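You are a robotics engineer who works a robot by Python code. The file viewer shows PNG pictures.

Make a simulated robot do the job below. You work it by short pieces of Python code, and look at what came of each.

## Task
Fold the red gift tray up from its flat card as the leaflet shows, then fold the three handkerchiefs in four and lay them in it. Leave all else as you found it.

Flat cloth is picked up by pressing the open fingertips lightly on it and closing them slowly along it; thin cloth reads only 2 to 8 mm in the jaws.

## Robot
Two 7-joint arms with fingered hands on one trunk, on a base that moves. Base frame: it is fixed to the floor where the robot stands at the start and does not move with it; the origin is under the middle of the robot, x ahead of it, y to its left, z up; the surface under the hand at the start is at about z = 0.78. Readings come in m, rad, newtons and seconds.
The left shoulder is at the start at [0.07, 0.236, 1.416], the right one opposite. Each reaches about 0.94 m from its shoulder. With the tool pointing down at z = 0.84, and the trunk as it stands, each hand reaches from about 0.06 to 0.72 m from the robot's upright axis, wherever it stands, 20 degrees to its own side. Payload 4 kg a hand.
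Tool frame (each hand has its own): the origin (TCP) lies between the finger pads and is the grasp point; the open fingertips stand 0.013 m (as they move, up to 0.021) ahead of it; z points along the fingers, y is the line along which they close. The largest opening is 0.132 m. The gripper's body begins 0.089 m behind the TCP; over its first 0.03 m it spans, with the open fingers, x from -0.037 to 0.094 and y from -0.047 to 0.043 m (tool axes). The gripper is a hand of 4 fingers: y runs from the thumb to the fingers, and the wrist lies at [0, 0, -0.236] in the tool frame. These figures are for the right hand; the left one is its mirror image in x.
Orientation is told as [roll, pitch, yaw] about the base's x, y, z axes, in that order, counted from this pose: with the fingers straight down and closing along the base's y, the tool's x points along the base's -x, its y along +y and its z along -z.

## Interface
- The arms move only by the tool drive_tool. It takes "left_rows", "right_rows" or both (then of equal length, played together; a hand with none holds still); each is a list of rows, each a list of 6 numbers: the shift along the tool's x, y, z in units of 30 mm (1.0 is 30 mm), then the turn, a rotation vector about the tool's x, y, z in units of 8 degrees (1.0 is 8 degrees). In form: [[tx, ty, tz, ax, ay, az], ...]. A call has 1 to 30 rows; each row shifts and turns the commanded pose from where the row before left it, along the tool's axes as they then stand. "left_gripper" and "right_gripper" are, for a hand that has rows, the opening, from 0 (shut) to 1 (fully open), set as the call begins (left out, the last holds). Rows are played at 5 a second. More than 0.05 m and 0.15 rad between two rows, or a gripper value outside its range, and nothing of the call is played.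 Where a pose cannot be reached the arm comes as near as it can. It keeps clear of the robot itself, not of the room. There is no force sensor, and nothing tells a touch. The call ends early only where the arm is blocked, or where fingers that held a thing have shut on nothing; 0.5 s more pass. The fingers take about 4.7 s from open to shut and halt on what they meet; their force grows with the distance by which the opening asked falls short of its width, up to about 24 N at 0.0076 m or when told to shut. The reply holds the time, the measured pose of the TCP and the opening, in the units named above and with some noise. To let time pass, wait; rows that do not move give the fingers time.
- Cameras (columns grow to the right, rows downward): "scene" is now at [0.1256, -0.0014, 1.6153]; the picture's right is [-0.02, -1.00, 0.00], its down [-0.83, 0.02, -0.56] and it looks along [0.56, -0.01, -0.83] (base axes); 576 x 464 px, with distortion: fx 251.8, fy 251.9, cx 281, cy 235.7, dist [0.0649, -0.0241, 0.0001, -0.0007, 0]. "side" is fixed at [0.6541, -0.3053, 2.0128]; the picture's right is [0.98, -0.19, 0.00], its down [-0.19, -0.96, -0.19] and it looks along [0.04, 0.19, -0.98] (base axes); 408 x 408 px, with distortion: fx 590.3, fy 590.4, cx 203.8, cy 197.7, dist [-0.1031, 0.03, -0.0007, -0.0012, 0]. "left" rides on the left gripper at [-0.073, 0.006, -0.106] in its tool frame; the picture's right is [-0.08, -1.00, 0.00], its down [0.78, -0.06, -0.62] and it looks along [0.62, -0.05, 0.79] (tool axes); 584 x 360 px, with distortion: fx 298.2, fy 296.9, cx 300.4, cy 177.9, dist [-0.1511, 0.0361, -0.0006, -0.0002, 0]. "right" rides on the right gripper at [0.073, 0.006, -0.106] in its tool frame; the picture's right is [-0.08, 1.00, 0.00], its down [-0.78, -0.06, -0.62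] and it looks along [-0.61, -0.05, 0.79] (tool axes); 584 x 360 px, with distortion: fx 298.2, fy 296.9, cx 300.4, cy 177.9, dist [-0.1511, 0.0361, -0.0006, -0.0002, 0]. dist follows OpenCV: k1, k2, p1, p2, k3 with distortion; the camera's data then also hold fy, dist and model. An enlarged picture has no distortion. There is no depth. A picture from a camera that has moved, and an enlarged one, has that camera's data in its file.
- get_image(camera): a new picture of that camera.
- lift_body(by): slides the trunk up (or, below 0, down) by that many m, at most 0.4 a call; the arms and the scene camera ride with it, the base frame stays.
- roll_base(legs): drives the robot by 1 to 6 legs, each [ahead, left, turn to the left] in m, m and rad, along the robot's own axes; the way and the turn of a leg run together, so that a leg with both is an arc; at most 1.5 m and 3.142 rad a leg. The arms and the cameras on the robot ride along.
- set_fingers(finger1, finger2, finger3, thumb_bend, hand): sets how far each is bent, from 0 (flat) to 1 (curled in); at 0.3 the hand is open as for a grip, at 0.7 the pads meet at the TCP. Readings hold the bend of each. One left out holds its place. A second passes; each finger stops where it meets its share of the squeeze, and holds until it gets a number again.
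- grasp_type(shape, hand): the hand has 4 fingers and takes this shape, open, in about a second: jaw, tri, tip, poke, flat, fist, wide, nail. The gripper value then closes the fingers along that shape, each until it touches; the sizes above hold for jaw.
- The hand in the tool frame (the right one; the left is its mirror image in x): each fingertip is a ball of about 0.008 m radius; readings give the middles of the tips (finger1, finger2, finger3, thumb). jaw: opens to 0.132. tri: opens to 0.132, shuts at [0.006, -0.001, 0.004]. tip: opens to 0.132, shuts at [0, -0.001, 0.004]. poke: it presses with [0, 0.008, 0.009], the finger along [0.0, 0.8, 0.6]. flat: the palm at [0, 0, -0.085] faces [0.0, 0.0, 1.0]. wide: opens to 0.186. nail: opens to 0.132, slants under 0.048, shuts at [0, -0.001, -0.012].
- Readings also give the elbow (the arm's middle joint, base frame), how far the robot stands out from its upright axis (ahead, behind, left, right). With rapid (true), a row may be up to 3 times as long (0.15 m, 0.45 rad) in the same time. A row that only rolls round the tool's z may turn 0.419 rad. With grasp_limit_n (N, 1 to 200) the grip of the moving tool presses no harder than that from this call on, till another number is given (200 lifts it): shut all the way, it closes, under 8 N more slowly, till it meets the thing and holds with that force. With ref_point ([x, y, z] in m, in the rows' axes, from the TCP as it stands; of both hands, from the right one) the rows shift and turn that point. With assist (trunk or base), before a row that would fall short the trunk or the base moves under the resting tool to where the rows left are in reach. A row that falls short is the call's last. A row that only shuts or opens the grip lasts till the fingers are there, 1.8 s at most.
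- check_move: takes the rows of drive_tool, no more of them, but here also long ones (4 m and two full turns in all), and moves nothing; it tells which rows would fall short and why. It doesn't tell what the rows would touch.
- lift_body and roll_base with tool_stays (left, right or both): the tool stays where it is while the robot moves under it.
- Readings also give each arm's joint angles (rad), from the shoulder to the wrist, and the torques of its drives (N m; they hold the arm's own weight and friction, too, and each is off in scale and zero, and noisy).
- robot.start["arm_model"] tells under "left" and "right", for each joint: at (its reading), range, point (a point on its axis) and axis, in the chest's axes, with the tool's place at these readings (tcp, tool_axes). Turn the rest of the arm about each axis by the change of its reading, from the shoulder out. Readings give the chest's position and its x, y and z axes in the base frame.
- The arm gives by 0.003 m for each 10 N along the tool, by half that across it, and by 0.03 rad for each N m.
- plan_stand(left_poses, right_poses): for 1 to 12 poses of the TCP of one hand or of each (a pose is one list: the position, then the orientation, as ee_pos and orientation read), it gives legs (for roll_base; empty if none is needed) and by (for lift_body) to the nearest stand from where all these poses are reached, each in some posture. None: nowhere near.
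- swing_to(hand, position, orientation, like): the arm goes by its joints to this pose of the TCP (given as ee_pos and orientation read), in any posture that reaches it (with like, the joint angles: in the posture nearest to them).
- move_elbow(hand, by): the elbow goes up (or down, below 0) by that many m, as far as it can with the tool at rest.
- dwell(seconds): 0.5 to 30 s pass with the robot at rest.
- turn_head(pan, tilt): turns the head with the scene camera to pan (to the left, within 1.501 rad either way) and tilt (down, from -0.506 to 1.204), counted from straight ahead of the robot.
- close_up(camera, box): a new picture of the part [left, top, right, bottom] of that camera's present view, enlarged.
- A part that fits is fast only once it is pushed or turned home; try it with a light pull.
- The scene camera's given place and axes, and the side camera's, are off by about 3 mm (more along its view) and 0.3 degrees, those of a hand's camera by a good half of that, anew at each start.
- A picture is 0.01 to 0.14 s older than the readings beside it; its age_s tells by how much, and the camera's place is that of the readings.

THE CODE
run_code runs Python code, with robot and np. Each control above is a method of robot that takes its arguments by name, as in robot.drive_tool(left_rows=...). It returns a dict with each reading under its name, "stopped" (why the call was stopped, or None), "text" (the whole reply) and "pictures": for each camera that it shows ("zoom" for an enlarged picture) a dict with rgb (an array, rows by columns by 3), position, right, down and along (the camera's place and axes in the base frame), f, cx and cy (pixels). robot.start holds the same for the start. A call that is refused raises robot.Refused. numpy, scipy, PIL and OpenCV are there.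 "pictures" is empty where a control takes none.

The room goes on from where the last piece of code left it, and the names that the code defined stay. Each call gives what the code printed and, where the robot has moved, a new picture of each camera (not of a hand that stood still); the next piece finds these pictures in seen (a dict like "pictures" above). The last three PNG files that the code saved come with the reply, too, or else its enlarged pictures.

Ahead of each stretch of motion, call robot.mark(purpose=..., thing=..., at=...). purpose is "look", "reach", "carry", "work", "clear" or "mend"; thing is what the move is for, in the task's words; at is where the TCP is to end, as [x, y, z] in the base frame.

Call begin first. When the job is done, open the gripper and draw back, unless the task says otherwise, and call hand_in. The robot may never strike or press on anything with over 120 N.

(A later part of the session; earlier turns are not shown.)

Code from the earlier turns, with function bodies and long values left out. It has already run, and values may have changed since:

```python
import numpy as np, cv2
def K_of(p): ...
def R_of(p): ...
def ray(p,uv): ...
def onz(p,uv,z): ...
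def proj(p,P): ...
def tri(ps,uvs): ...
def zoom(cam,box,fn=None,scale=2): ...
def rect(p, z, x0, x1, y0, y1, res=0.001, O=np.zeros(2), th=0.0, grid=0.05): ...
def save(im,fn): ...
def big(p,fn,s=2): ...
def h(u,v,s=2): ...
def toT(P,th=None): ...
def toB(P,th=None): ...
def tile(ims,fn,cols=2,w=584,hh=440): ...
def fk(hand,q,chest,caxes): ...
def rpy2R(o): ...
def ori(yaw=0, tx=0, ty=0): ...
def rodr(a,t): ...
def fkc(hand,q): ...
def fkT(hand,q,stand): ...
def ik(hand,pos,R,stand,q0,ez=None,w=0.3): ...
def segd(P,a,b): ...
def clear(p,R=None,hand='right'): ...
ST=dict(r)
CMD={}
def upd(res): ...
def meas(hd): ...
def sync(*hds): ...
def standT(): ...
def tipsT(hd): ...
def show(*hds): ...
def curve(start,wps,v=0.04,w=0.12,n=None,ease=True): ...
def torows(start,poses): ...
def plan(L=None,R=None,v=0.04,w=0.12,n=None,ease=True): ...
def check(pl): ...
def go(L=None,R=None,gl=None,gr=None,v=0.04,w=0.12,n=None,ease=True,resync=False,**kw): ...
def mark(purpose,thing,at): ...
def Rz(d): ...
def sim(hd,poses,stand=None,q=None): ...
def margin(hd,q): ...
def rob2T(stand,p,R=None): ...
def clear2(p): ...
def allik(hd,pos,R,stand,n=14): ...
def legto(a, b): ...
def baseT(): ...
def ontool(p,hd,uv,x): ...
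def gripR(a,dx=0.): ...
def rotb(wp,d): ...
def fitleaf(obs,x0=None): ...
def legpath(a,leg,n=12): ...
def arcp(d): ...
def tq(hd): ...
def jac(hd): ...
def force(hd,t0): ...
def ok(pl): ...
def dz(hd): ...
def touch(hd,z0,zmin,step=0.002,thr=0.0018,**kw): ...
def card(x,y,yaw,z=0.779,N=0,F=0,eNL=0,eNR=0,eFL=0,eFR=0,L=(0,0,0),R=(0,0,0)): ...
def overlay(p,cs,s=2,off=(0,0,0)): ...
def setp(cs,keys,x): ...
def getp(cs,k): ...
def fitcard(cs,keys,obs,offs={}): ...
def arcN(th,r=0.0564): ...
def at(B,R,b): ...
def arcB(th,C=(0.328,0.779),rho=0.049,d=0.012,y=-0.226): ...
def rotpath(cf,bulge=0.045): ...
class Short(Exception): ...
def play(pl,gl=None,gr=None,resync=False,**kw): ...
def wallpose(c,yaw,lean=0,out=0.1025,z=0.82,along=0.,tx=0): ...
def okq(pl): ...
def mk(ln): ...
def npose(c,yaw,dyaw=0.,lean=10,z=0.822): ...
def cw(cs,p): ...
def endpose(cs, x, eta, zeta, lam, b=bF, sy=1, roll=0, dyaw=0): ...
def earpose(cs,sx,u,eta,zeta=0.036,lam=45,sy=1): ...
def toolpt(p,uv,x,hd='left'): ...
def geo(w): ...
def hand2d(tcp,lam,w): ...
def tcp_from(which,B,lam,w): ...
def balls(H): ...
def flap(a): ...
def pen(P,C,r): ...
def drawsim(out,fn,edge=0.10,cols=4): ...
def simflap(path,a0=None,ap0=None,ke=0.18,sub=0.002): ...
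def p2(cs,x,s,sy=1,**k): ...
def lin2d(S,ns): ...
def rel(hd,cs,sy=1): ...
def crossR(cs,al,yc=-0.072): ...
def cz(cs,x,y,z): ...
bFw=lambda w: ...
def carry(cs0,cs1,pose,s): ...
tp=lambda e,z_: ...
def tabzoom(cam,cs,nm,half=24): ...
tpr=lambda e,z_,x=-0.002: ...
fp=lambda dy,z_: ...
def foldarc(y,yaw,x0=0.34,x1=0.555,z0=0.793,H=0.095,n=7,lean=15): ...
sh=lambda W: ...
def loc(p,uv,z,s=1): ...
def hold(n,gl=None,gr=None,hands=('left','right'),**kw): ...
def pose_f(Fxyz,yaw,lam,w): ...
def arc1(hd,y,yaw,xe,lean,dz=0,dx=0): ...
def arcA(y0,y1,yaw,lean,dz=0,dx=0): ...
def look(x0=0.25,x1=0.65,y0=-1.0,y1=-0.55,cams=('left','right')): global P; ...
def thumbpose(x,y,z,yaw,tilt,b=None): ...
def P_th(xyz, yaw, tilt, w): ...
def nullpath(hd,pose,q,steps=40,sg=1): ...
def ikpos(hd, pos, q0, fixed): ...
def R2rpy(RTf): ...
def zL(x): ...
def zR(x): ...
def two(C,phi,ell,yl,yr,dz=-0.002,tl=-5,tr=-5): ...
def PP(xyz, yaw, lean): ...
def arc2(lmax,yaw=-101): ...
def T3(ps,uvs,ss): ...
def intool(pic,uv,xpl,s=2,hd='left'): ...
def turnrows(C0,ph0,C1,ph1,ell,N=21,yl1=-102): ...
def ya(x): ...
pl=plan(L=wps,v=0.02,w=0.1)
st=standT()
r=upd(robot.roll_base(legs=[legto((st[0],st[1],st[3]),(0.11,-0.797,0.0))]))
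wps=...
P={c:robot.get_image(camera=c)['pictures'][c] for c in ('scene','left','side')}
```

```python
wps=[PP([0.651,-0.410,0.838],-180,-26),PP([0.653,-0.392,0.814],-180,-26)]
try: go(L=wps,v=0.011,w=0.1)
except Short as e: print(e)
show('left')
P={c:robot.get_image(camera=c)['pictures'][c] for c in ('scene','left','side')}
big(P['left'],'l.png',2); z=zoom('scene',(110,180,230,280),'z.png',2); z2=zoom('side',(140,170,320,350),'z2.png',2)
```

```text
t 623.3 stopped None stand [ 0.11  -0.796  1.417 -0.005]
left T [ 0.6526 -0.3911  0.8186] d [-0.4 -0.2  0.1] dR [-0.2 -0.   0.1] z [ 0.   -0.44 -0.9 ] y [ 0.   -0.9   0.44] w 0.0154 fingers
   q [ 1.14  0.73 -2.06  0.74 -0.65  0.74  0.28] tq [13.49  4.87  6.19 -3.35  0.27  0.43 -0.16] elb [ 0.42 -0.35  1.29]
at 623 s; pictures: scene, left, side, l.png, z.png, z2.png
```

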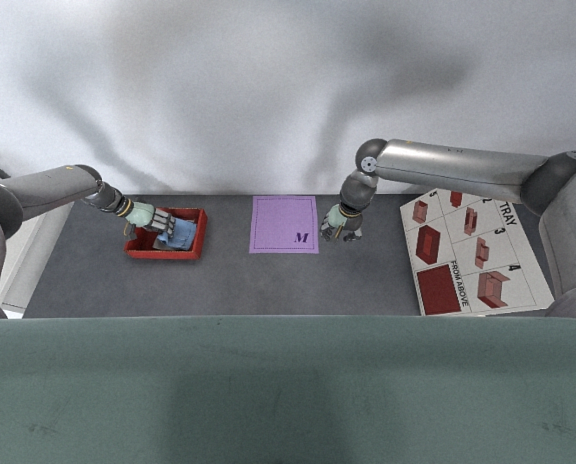

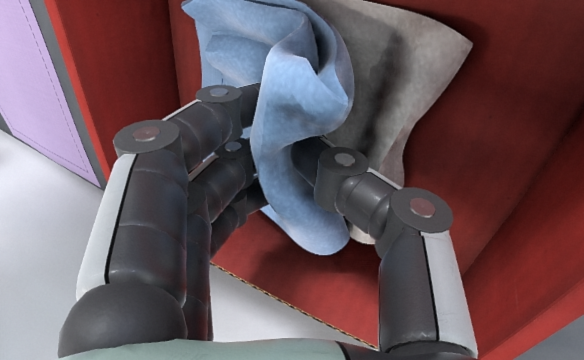

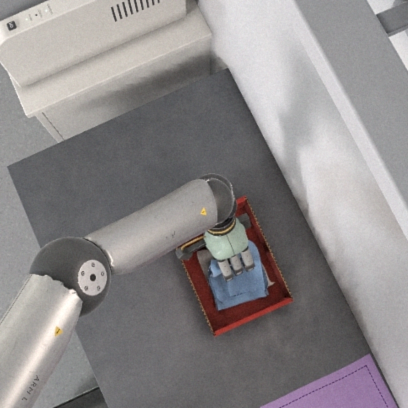

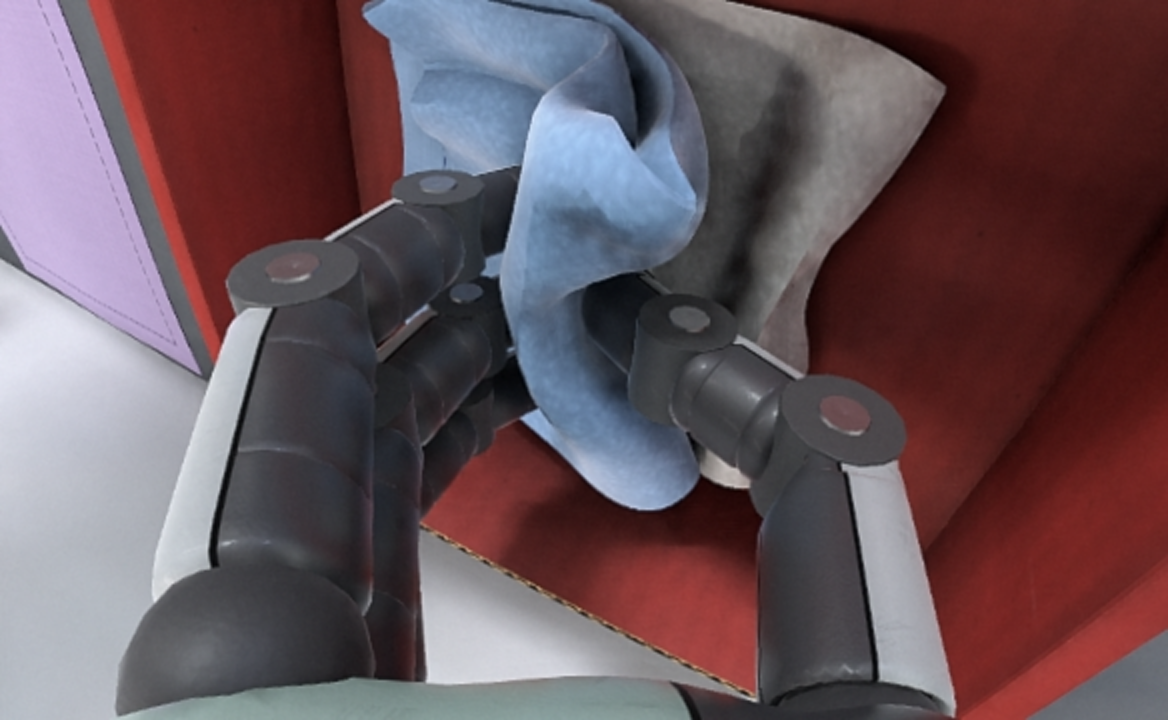

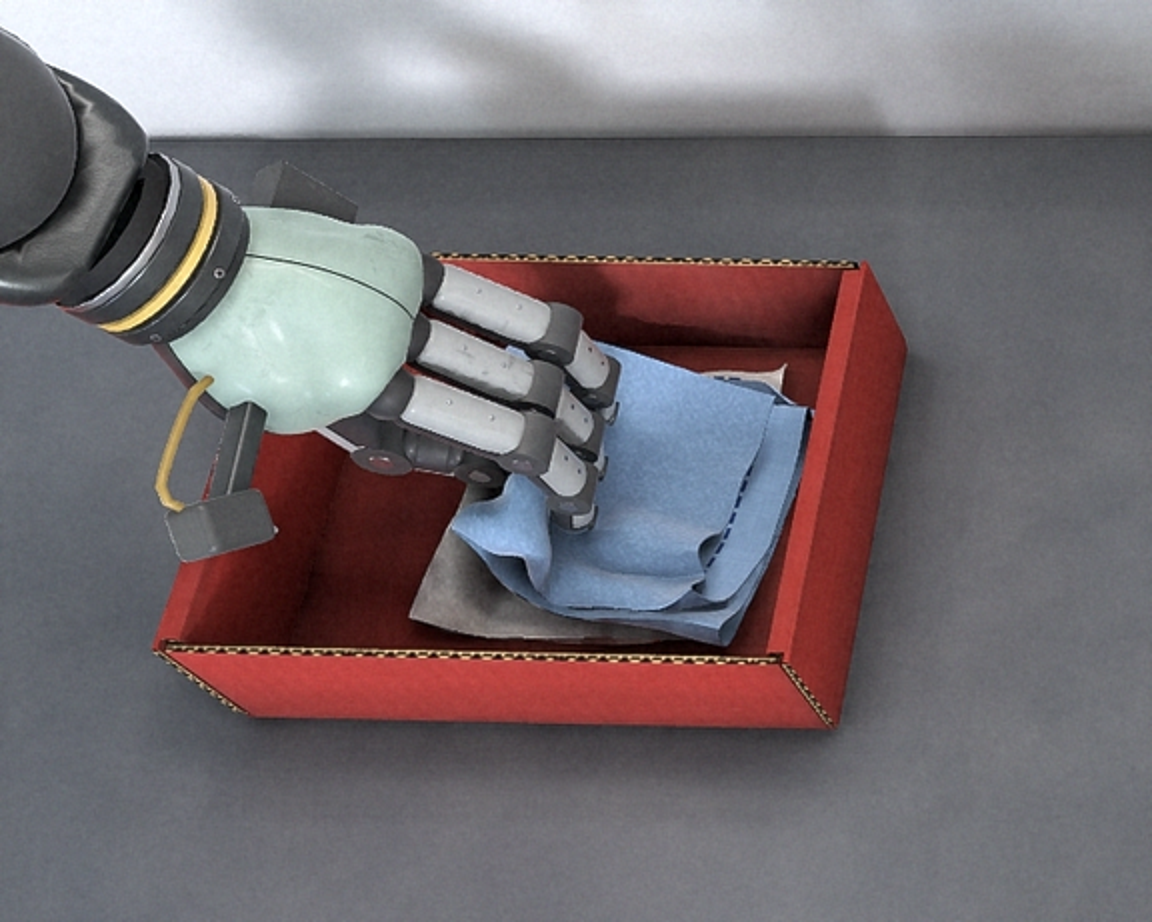

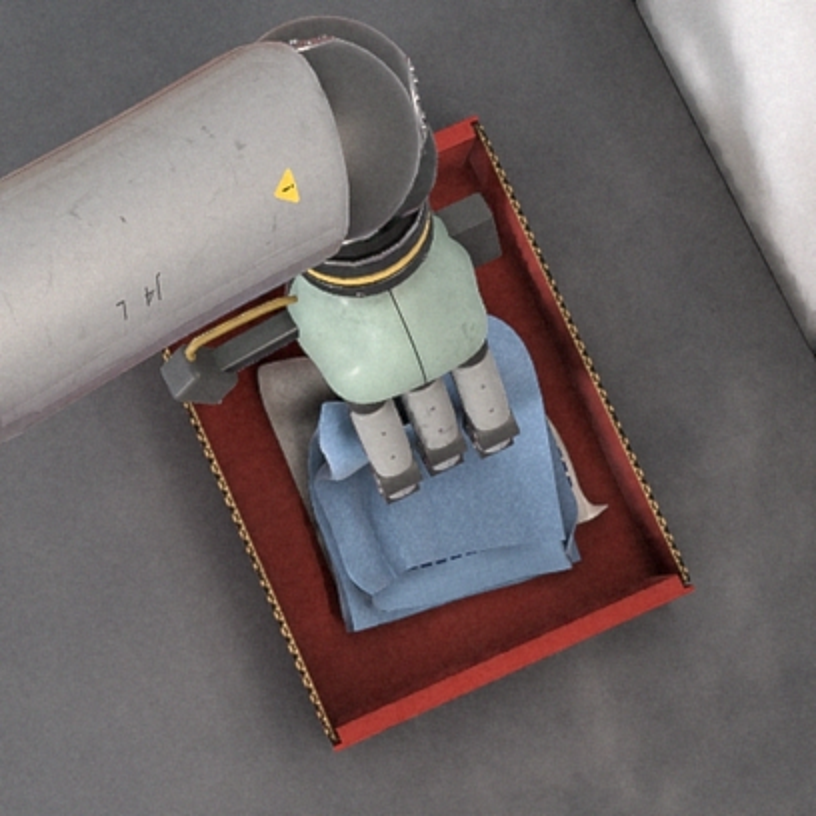

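```python
print(np.round(tipsT('left'),4))
mark('clear','folded blue handkerchief',(0.653,-0.372,0.82))
rows=[pose_f([0.653,-0.400,0.8165-0.0025*u],-180,26-31*u,0.046*u) for u in np.linspace(0,1,9)[1:]]
pl={'left':rows+[rows[-1]]}; print(okq(pl))
try: play(pl,gl=0.046/0.132)
except Short as e: print(e)
show('left'); print(np.round(tipsT('left'),4))
P={c:robot.get_image(camera=c)['pictures'][c] for c in ('scene','left','side')}
big(P['left'],'l.png',2); z=zoom('scene',(110,180,230,280),'z.png',2); z2=zoom('side',(140,170,320,350),'z2.png',2)
```

```text
[[ 0.6296 -0.4071  0.8209]
 [ 0.6528 -0.4052  0.8165]
 [ 0.6759 -0.4057  0.8198]
 [ 0.6521 -0.3876  0.8152]]
(True, '')
t 625.6 stopped None stand [ 0.11  -0.796  1.416 -0.005]
left T [ 0.6528 -0.37    0.8225] d [-0.2  0.   0.9] dR [-0.   0.1  0.1] z [-0.    0.09 -1.  ] y [ 0.   -1.   -0.09] w 0.0447 jaw
   q [ 1.31  0.71 -2.15  1.09 -0.84  0.06  0.5 ] tq [13.22  1.71  7.31 -3.12 -0.05  0.16 -0.09] elb [ 0.44 -0.36  1.33]
[[ 0.6302 -0.4007  0.814 ]
 [ 0.6531 -0.4001  0.8147]
 [ 0.6763 -0.3999  0.8139]
 [ 0.6534 -0.3372  0.8205]]
at 626 s; pictures: scene, left, side, l.png, z.png, z2.png
```

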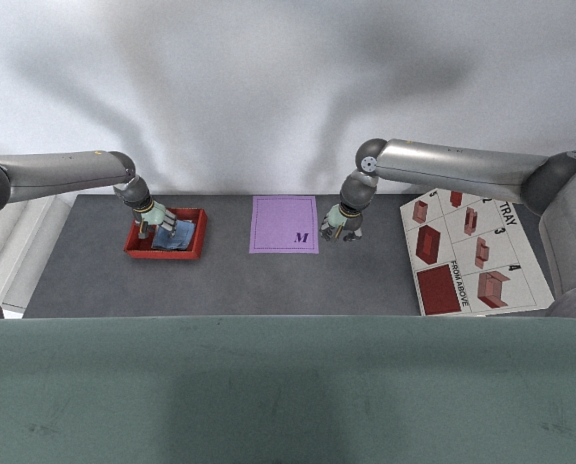

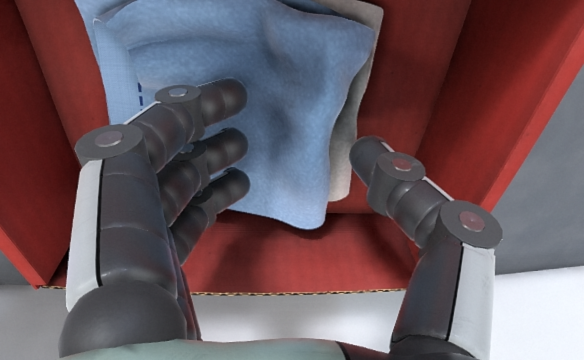

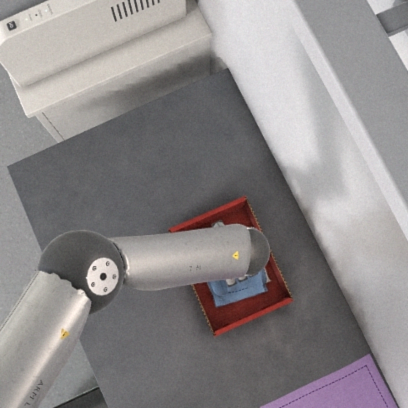

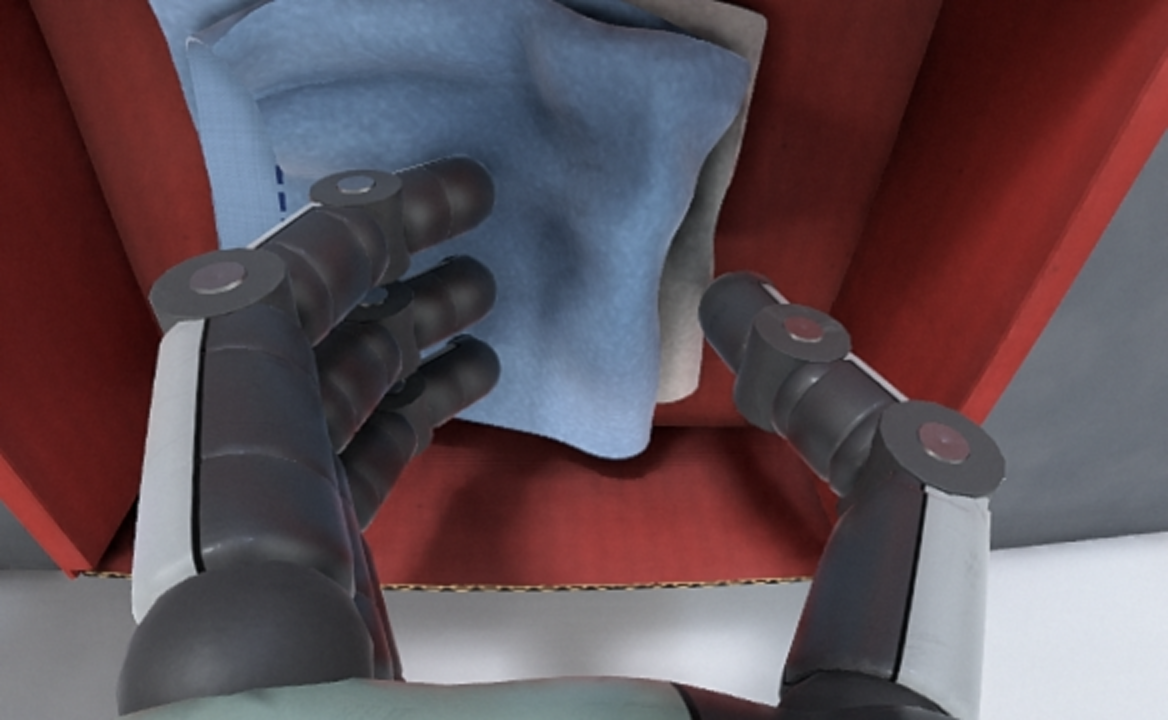

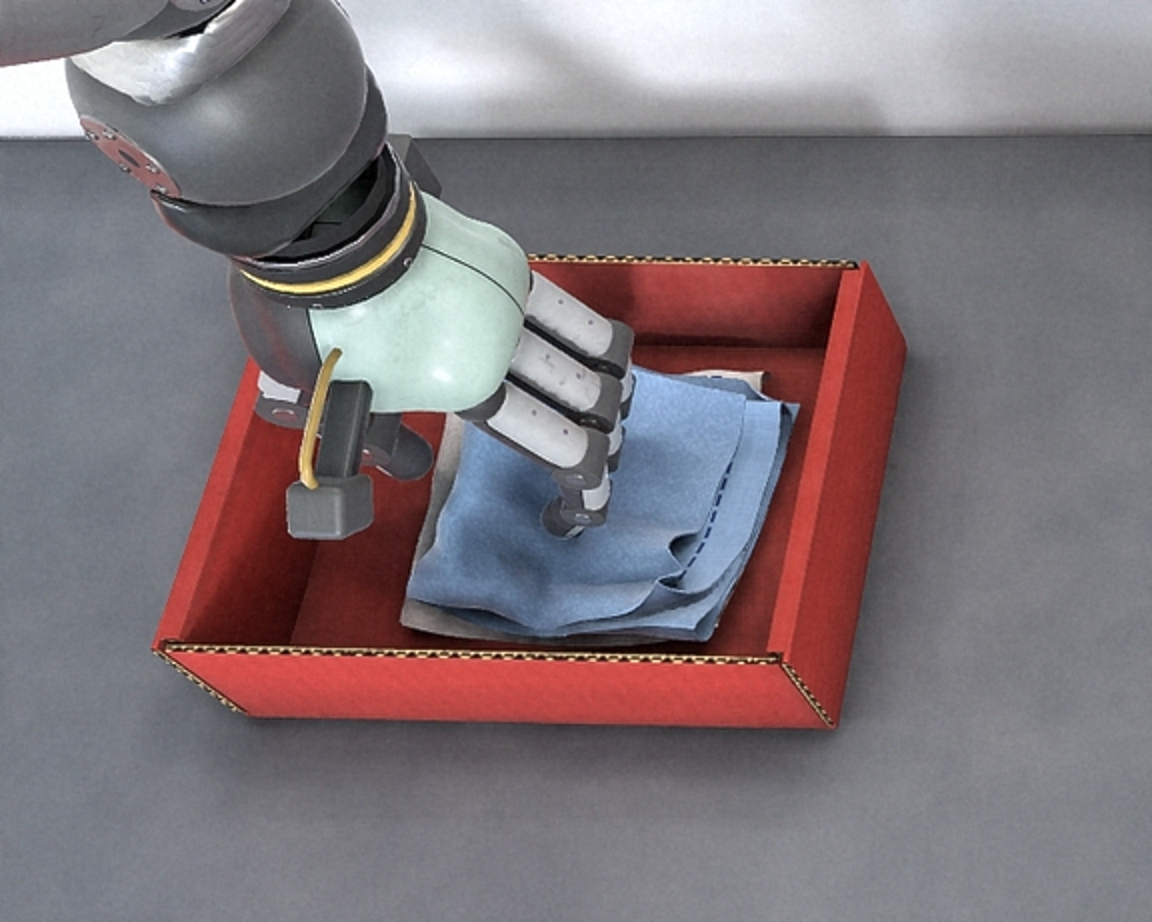

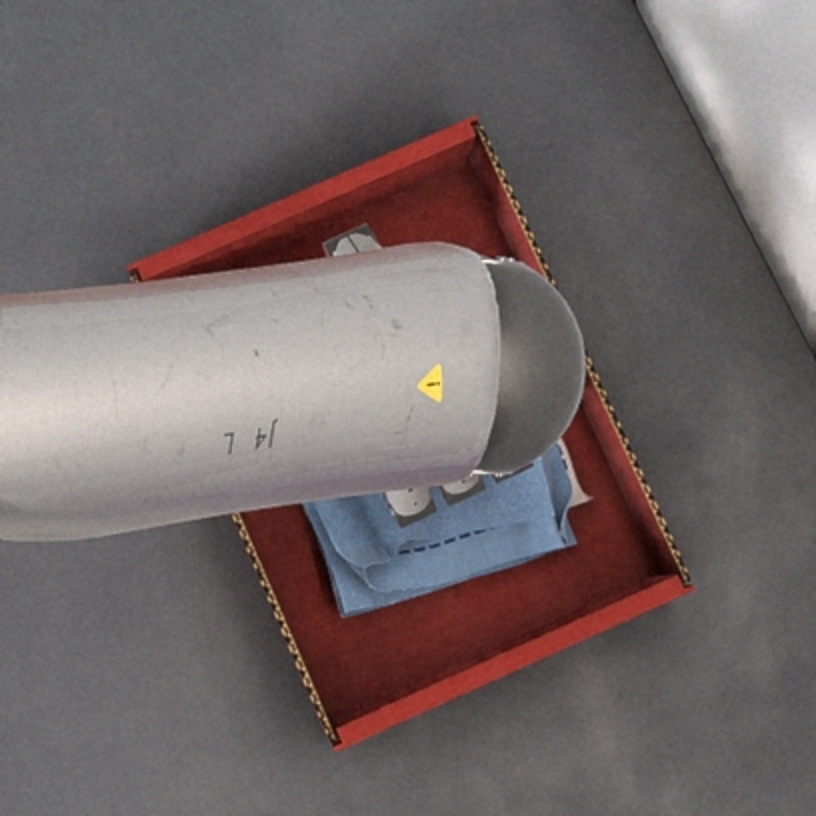

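```python
Pr=robot.get_image(camera='right')['pictures']['right']; print('R corner',np.round(loc(Pr,(347,31),0.7765,1),4))
c=CMD['left']
Lw=[(c[0]+[0,-0.003,0.04],c[1]),(np.array([0.64,-0.40,0.905]),ori(-172)),(np.array([0.60,-0.55,0.90]),ori(-138)),pose_f([0.607,-0.69,0.855],-106,-3,0.04),pose_f([0.606,-0.705,0.825],-102,-5,0.04)]
cr=CMD['right']
Rw=[pose_f([0.605,-0.93,0.87],-55,-3,0.04),pose_f([0.601,-0.909,0.823],-78,-5,0.04)]
pl=plan(L=Lw,R=Rw,v=0.028,w=0.12); print(len(pl['left']),okq(pl))
mark('reach','purple handkerchief',(0.58,-0.80,0.80))
try: play(pl,gl=0.04/0.132,gr=0.04/0.132,grasp_limit_n=200)
except Short as e: print(e)
show()
look(0.45,0.86,-1.05,-0.55); z=zoom('scene',(110,180,230,280),'z.png',2)
```

```text
R corner [ 0.5729 -0.9353  0.7765]
17 (True, '')
t 630.0 stopped None stand [ 0.11  -0.797  1.417 -0.005]
left T [ 0.5792 -0.6994  0.8325] d [-0.4 -0.   0.1] dR [ 0.   0.1 -0.2] z [-0.09  0.02 -1.  ] y [ 0.97 -0.21 -0.09] w 0.0403 jaw
   q [ 1.15  0.32 -1.8   1.32 -1.18 -0.24  2.35] tq [14.21 -0.28  9.67  3.13 -0.05  0.16 -0.12] elb [ 0.48 -0.48  1.27]
right T [ 0.5749 -0.9155  0.8304] d [ 0.3 -0.9  0. ] dR [-0.2 -0.2  0.2] z [-0.08 -0.02 -1.  ] y [ 0.97  0.21 -0.08] w 0.04 jaw
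   q [ 1.09  0.38 -1.71  1.34 -1.22 -0.31  2.3 ] tq [19.18 -0.66  7.17  2.01 -0.07  0.11 -0.01] elb [ 0.47 -1.13  1.26]
at 630 s; pictures: scene, right, left, side, h.png, r.png, z.png
```

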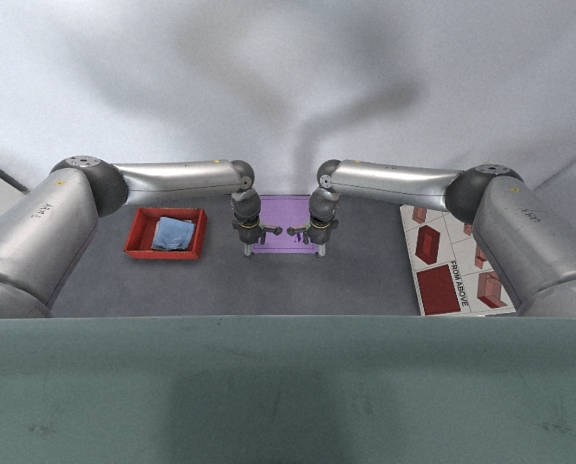

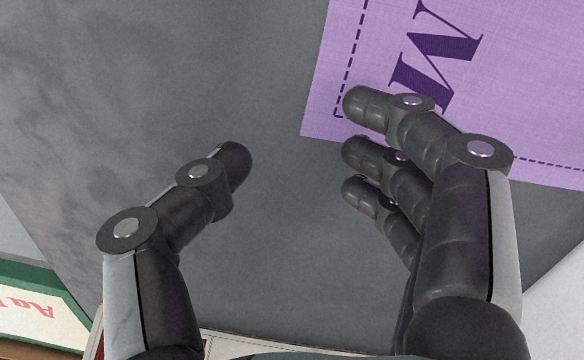

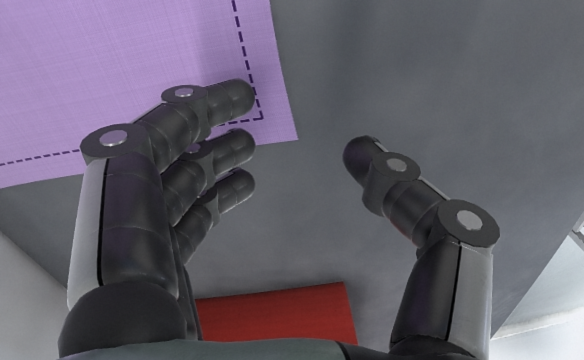

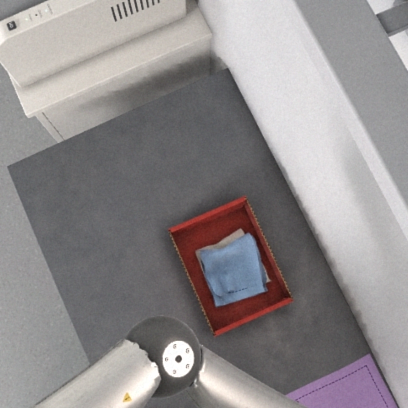

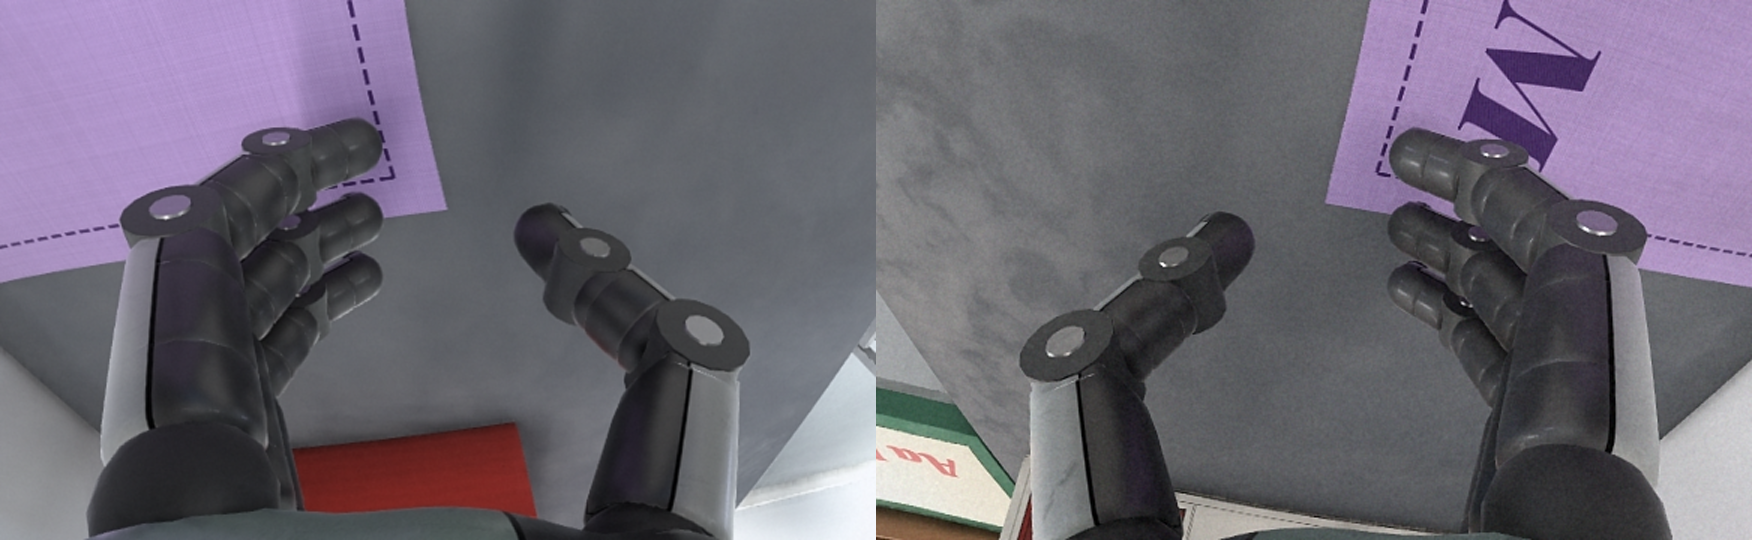

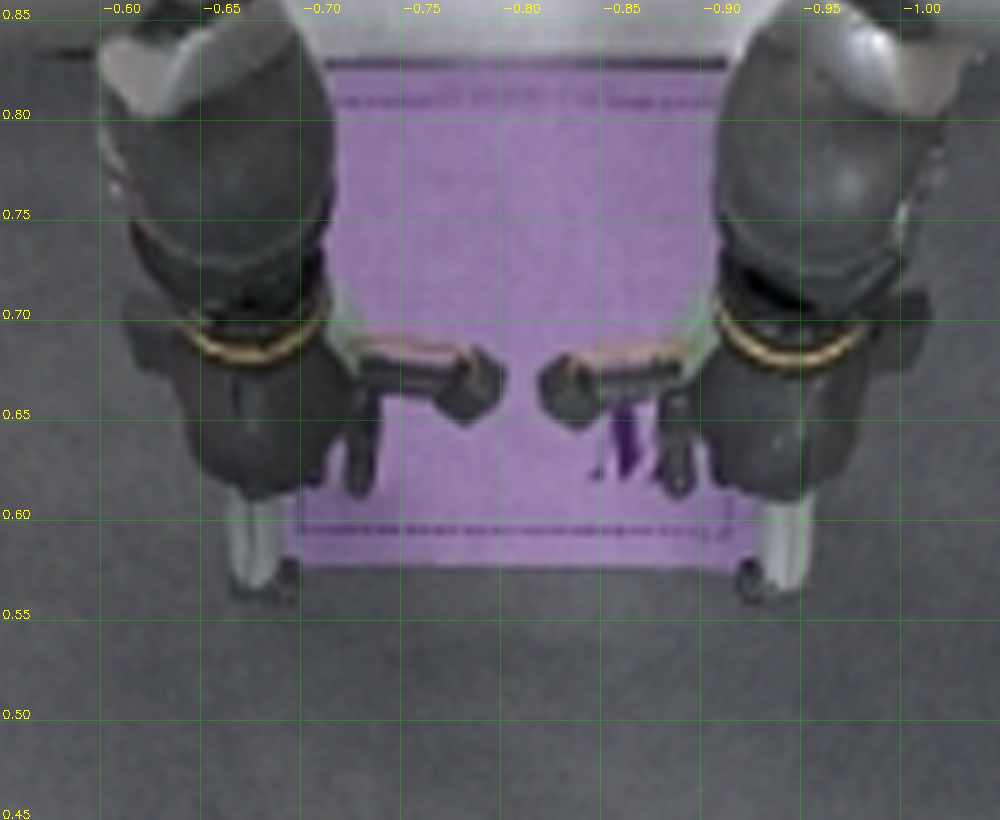

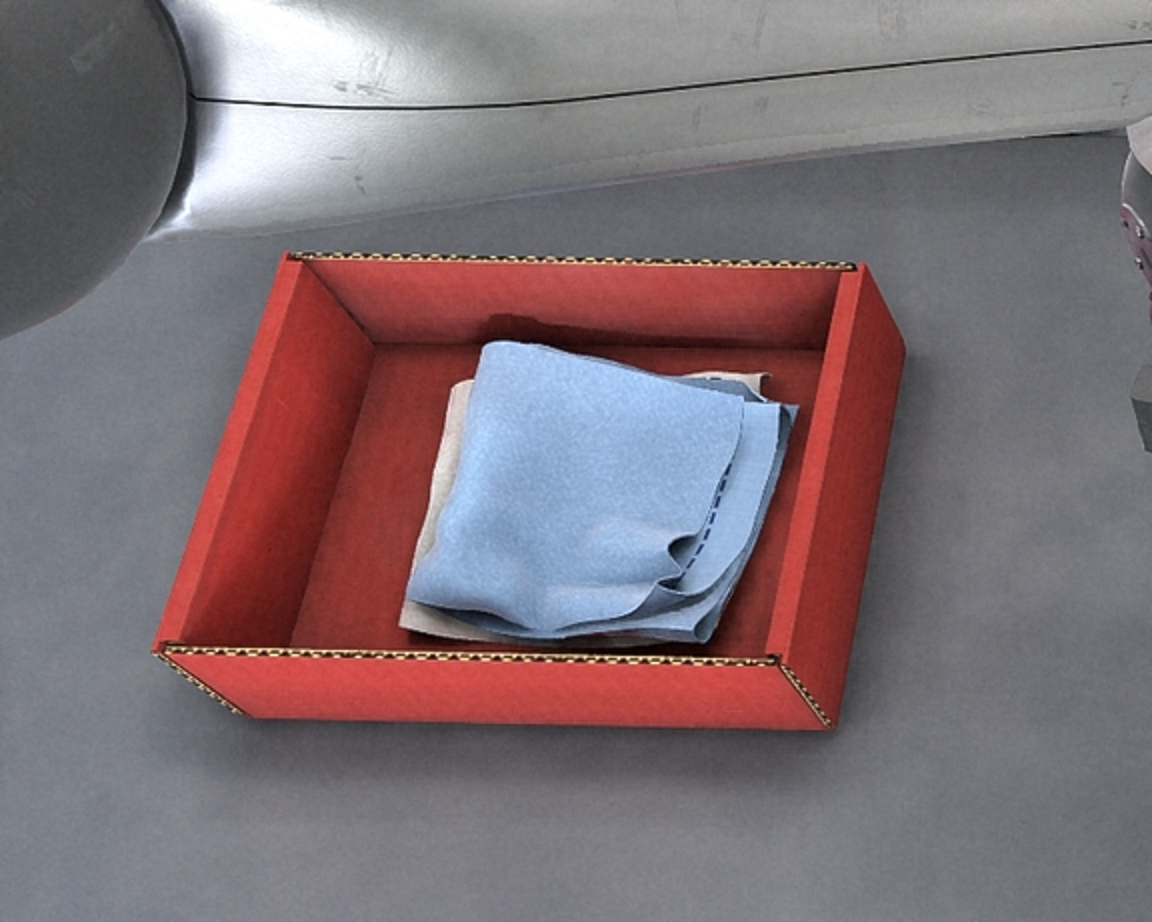

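```python
cL=loc(P['left'],(446,210),0.7825,1.5); cR=loc(P['right'],(1326-876,203),0.7775,1.5); print(np.round(cL,4),np.round(cR,4))
xl,yl=cL[0]+0.029,cL[1]-0.026; xr,yr=cR[0]+0.029,cR[1]+0.026
def both(dx,dz=-0.002,tilt=-5,sp=0.):
    return pose_f([xl+dx,yl+sp,zL(xl+dx)+dz],-102,tilt,0.04),pose_f([xr+dx,yr-sp,zR(xr+dx)+dz],-78,tilt,0.04)
a=both(0,0.004); b=both(0)
pl=plan(L=[a[0]],R=[a[1]],v=0.012); pl['left']+=[b[0]]*2; pl['right']+=[b[1]]*2
play(pl); show()
mark('work','purple handkerchief',(0.29,-0.80,0.785))
e=both(-0.11)
try: go(L=[e[0]],R=[e[1]],v=0.016)
except Short as ex: print(ex)
show()
look(0.36,0.86,-1.05,-0.55)
```

```text
[ 0.5799 -0.6793  0.7825] [ 0.5718 -0.9352  0.7775]
t 631.6 stopped None stand [ 0.11  -0.797  1.417 -0.005]
left T [ 0.582  -0.6996  0.797 ] d [-0.5  0.   0.4] dR [ 0.   0.1 -0.2] z [-0.09  0.02 -1.  ] y [ 0.97 -0.21 -0.09] w 0.0403 jaw
   q [ 1.1   0.27 -1.83  1.19 -1.11 -0.23  2.28] tq [13.49 -0.4   8.77  3.   -0.1   0.22 -0.13] elb [ 0.48 -0.5   1.25]
right T [ 0.5748 -0.9154  0.7941] d [ 0.4 -0.6  0.4] dR [-0.2 -0.2  0.3] z [-0.08 -0.02 -1.  ] y [ 0.97  0.21 -0.08] w 0.04 jaw
   q [ 1.04  0.34 -1.74  1.23 -1.14 -0.31  2.22] tq [18.37 -0.05  6.53  2.36 -0.08 -0.02  0.05] elb [ 0.46 -1.12  1.24]
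t 633.6 stopped None stand [ 0.109 -0.797  1.418 -0.005]
left T [ 0.4726 -0.7001  0.7962] d [ 0.1 -0.5  1. ] dR [-0.  -0.3  0.2] z [-0.08  0.02 -1.  ] y [ 0.98 -0.2  -0.08] w 0.0406 jaw
   q [ 1.02  0.4  -1.85  1.58 -1.12 -0.45  2.51] tq [ 9.91 -0.09  7.59  4.91 -0.2   0.37 -0.07] elb [ 0.45 -0.45  1.24]
right T [ 0.4641 -0.9157  0.7931] d [-0.3 -0.9  0.2] dR [-0.2 -0.2  0.3] z [-0.08 -0.02 -1.  ] y [ 0.97  0.21 -0.08] w 0.0403 jaw
   q [ 0.95  0.47 -1.76  1.6  -1.15 -0.51  2.44] tq [14.37  0.7   5.92  3.75  0.01  0.11  0.04] elb [ 0.43 -1.16  1.22]
at 634 s; pictures: scene, right, left, side, h.png, r.png
```

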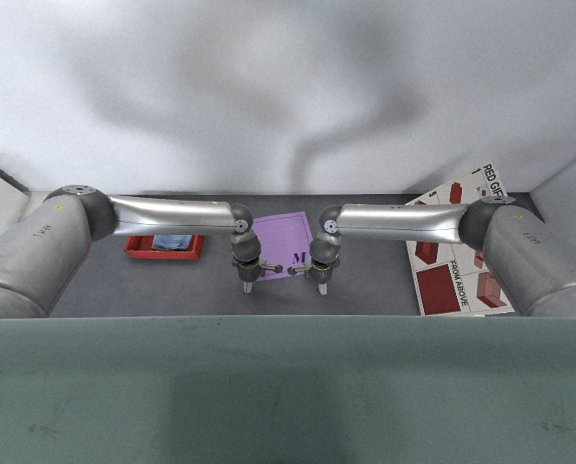

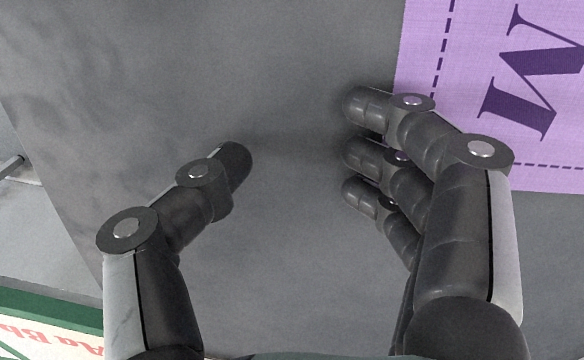

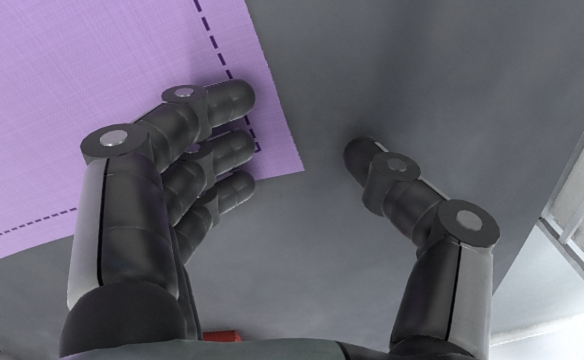

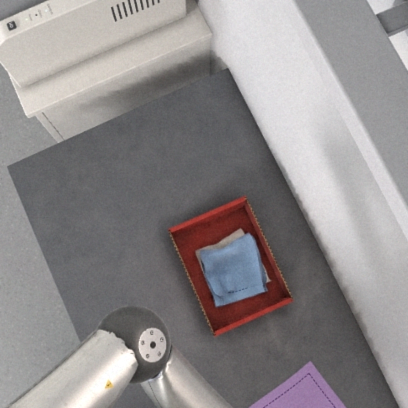

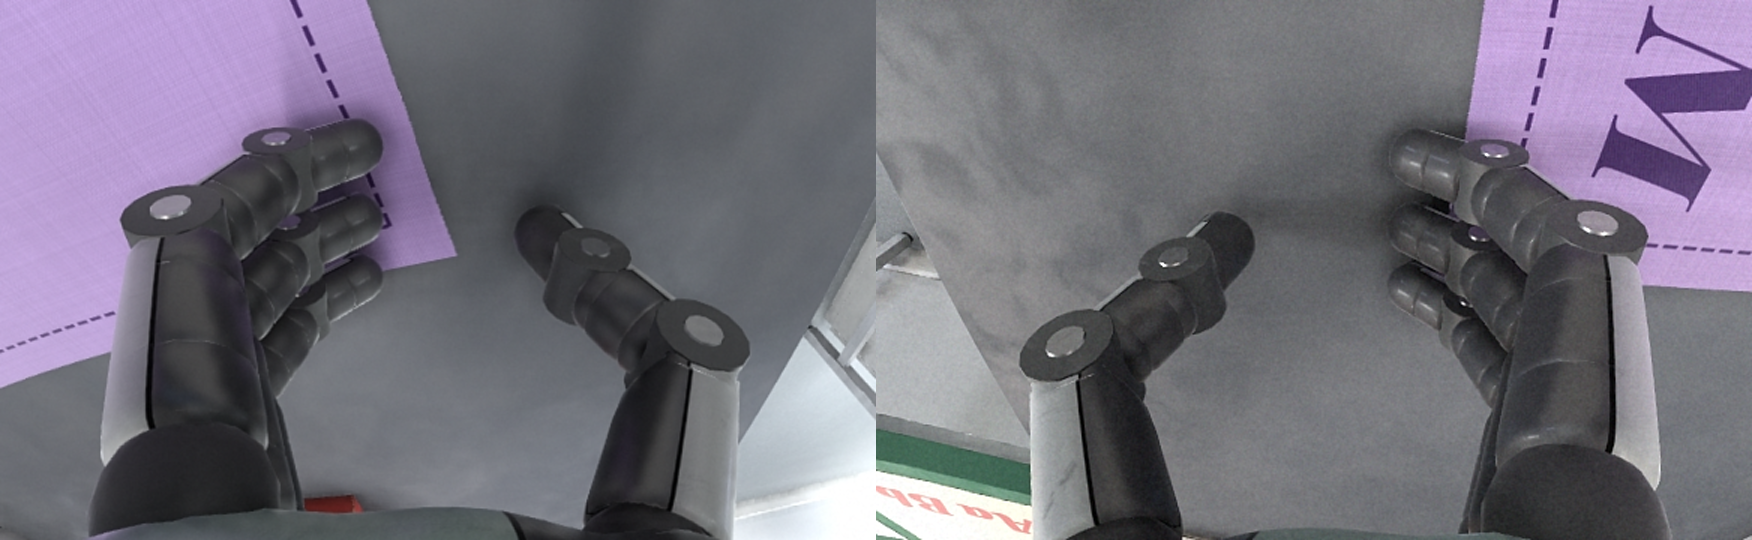

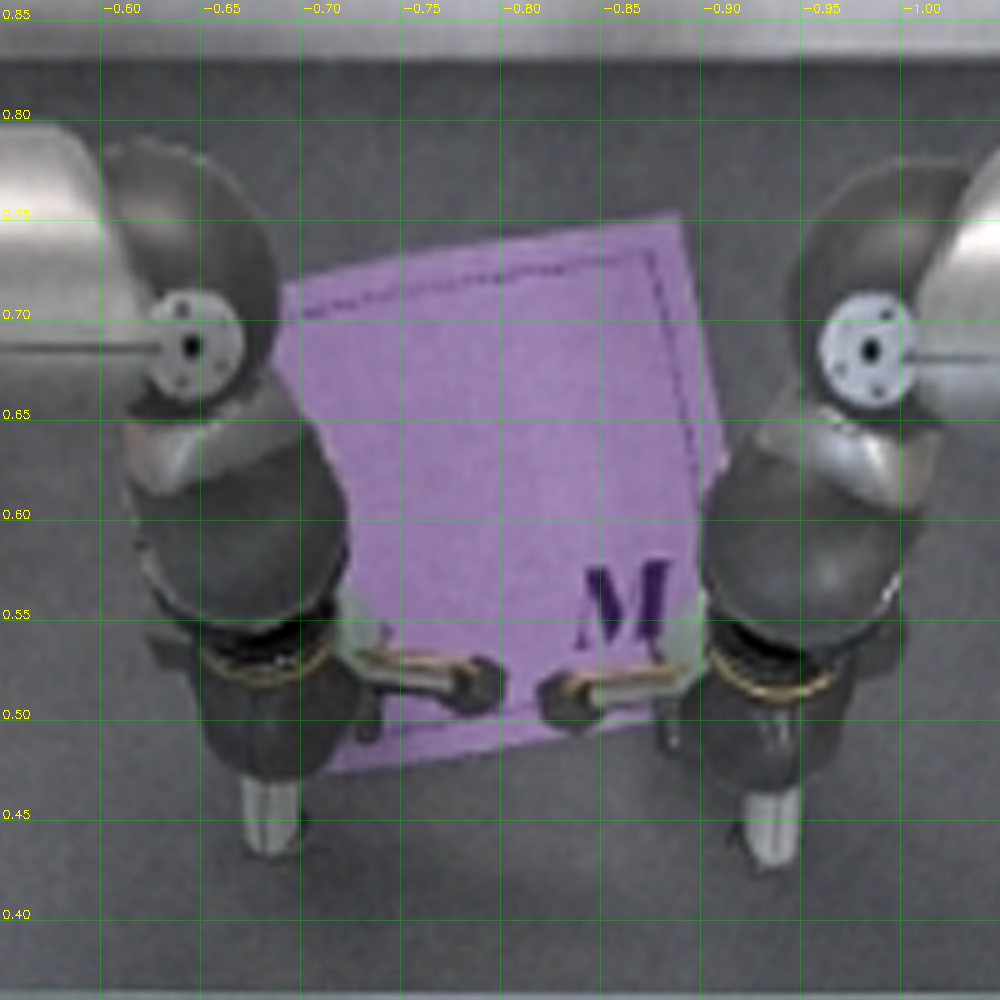

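```python
for uv in [(1482-876,2),(1467-876,135),(1650-876,287),(1750-876,292)]: print(np.round(loc(P['right'],uv,0.7765,1.5),4))
h1=loc(P['right'],(1482-876,2),0.7765,1.5); h2=loc(P['right'],(1467-876,135),0.7765,1.5); s1=loc(P['right'],(1650-876,287),0.7765,1.5); s2=loc(P['right'],(1750-876,292),0.7765,1.5)
def isect(a,b,c,d):
    t=np.linalg.solve(np.column_stack([(b-a)[:2],(c-d)[:2]]),(c-a)[:2]); return a+(b-a)*t[0]
cR=isect(h1,h2,s1,s2); print('corner',cR)
ex=(s2-s1)/np.linalg.norm(s2-s1); ey=np.array([-ex[1],ex[0],0]); F=cR+0.029*ex+0.026*ey; print(F,ex)
print(np.round(loc(P['left'],(456,256),0.781,1.5),4),np.round(tipsT('left')[1],4))
```

```text
[ 0.4907 -0.8506  0.7765]
[ 0.4972 -0.8846  0.7765]
[ 0.5817 -0.9254  0.7765]
[ 0.6233 -0.9197  0.7765]
corner [ 0.5069 -0.9355  0.7765]
[ 0.5321 -0.9059  0.7765] [0.9909 0.1347 0.    ]
[ 0.4721 -0.6822  0.781 ] [ 0.4993 -0.7058  0.7885]
at 634 s; pictures: none, as the robot has not moved
```

```python
mark('mend','purple handkerchief',(0.45,-0.915,0.79))
Rw=[pose_f([0.497,-0.909,0.800],-78,-5,0.04),pose_f([0.533,-0.906,0.799],-76,-5,0.04),pose_f([0.533,-0.906,zR(0.53)+0.001],-76,-5,0.04)]
pl=plan(R=Rw,v=0.014); b=pose_f([0.533,-0.906,zR(0.53)-0.004],-76,-5,0.04); pl['right']+=[b,b]
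play(pl); show('right')
eL_=pose_f([0.474,-0.705,zL(0.47)-0.0025],-102,-5,0.04); eR_=pose_f([0.467,-0.9095,zR(0.47)-0.004],-78,-5,0.04)
try: go(L=[eL_],R=[eR_],v=0.014)
except Short as ex_: print(ex_)
show()
look(0.36,0.86,-1.05,-0.55)
```

```text
t 635.6 stopped None stand [ 0.109 -0.797  1.416 -0.005]
right T [ 0.5074 -0.9128  0.7927] d [ 0.5 -0.3  1.5] dR [-0.1 -0.3 -0.1] z [-0.08 -0.02 -1.  ] y [ 0.97  0.24 -0.08] w 0.0403 jaw
   q [ 1.    0.42 -1.76  1.48 -1.14 -0.42  2.34] tq [14.74  0.5   5.59  2.85  0.16  0.01 -0.02] elb [ 0.45 -1.15  1.23]
t 637.3 stopped None stand [ 0.109 -0.796  1.417 -0.005]
left T [ 0.4475 -0.7001  0.7961] d [-0.1 -0.7  1.8] dR [ 0.1 -0.3  0.1] z [-0.08  0.02 -1.  ] y [ 0.98 -0.21 -0.08] w 0.0409 jaw
   q [ 1.01  0.41 -1.88  1.65 -1.11 -0.48  2.57] tq [ 9.84 -0.01  7.18  4.6  -0.21  0.41 -0.12] elb [ 0.45 -0.45  1.23]
right T [ 0.4417 -0.9152  0.7931] d [ 1.1 -0.1  2.4] dR [ 0.1 -0.6 -0. ] z [-0.08 -0.02 -1.  ] y [ 0.98  0.21 -0.08] w 0.0403 jaw
   q [ 0.94  0.49 -1.79  1.68 -1.13 -0.55  2.49] tq [12.17  1.16  4.81  3.41 -0.07  0.19 -0.03] elb [ 0.43 -1.17  1.22]
at 637 s; pictures: scene, right, left, side, h.png, r.png
```

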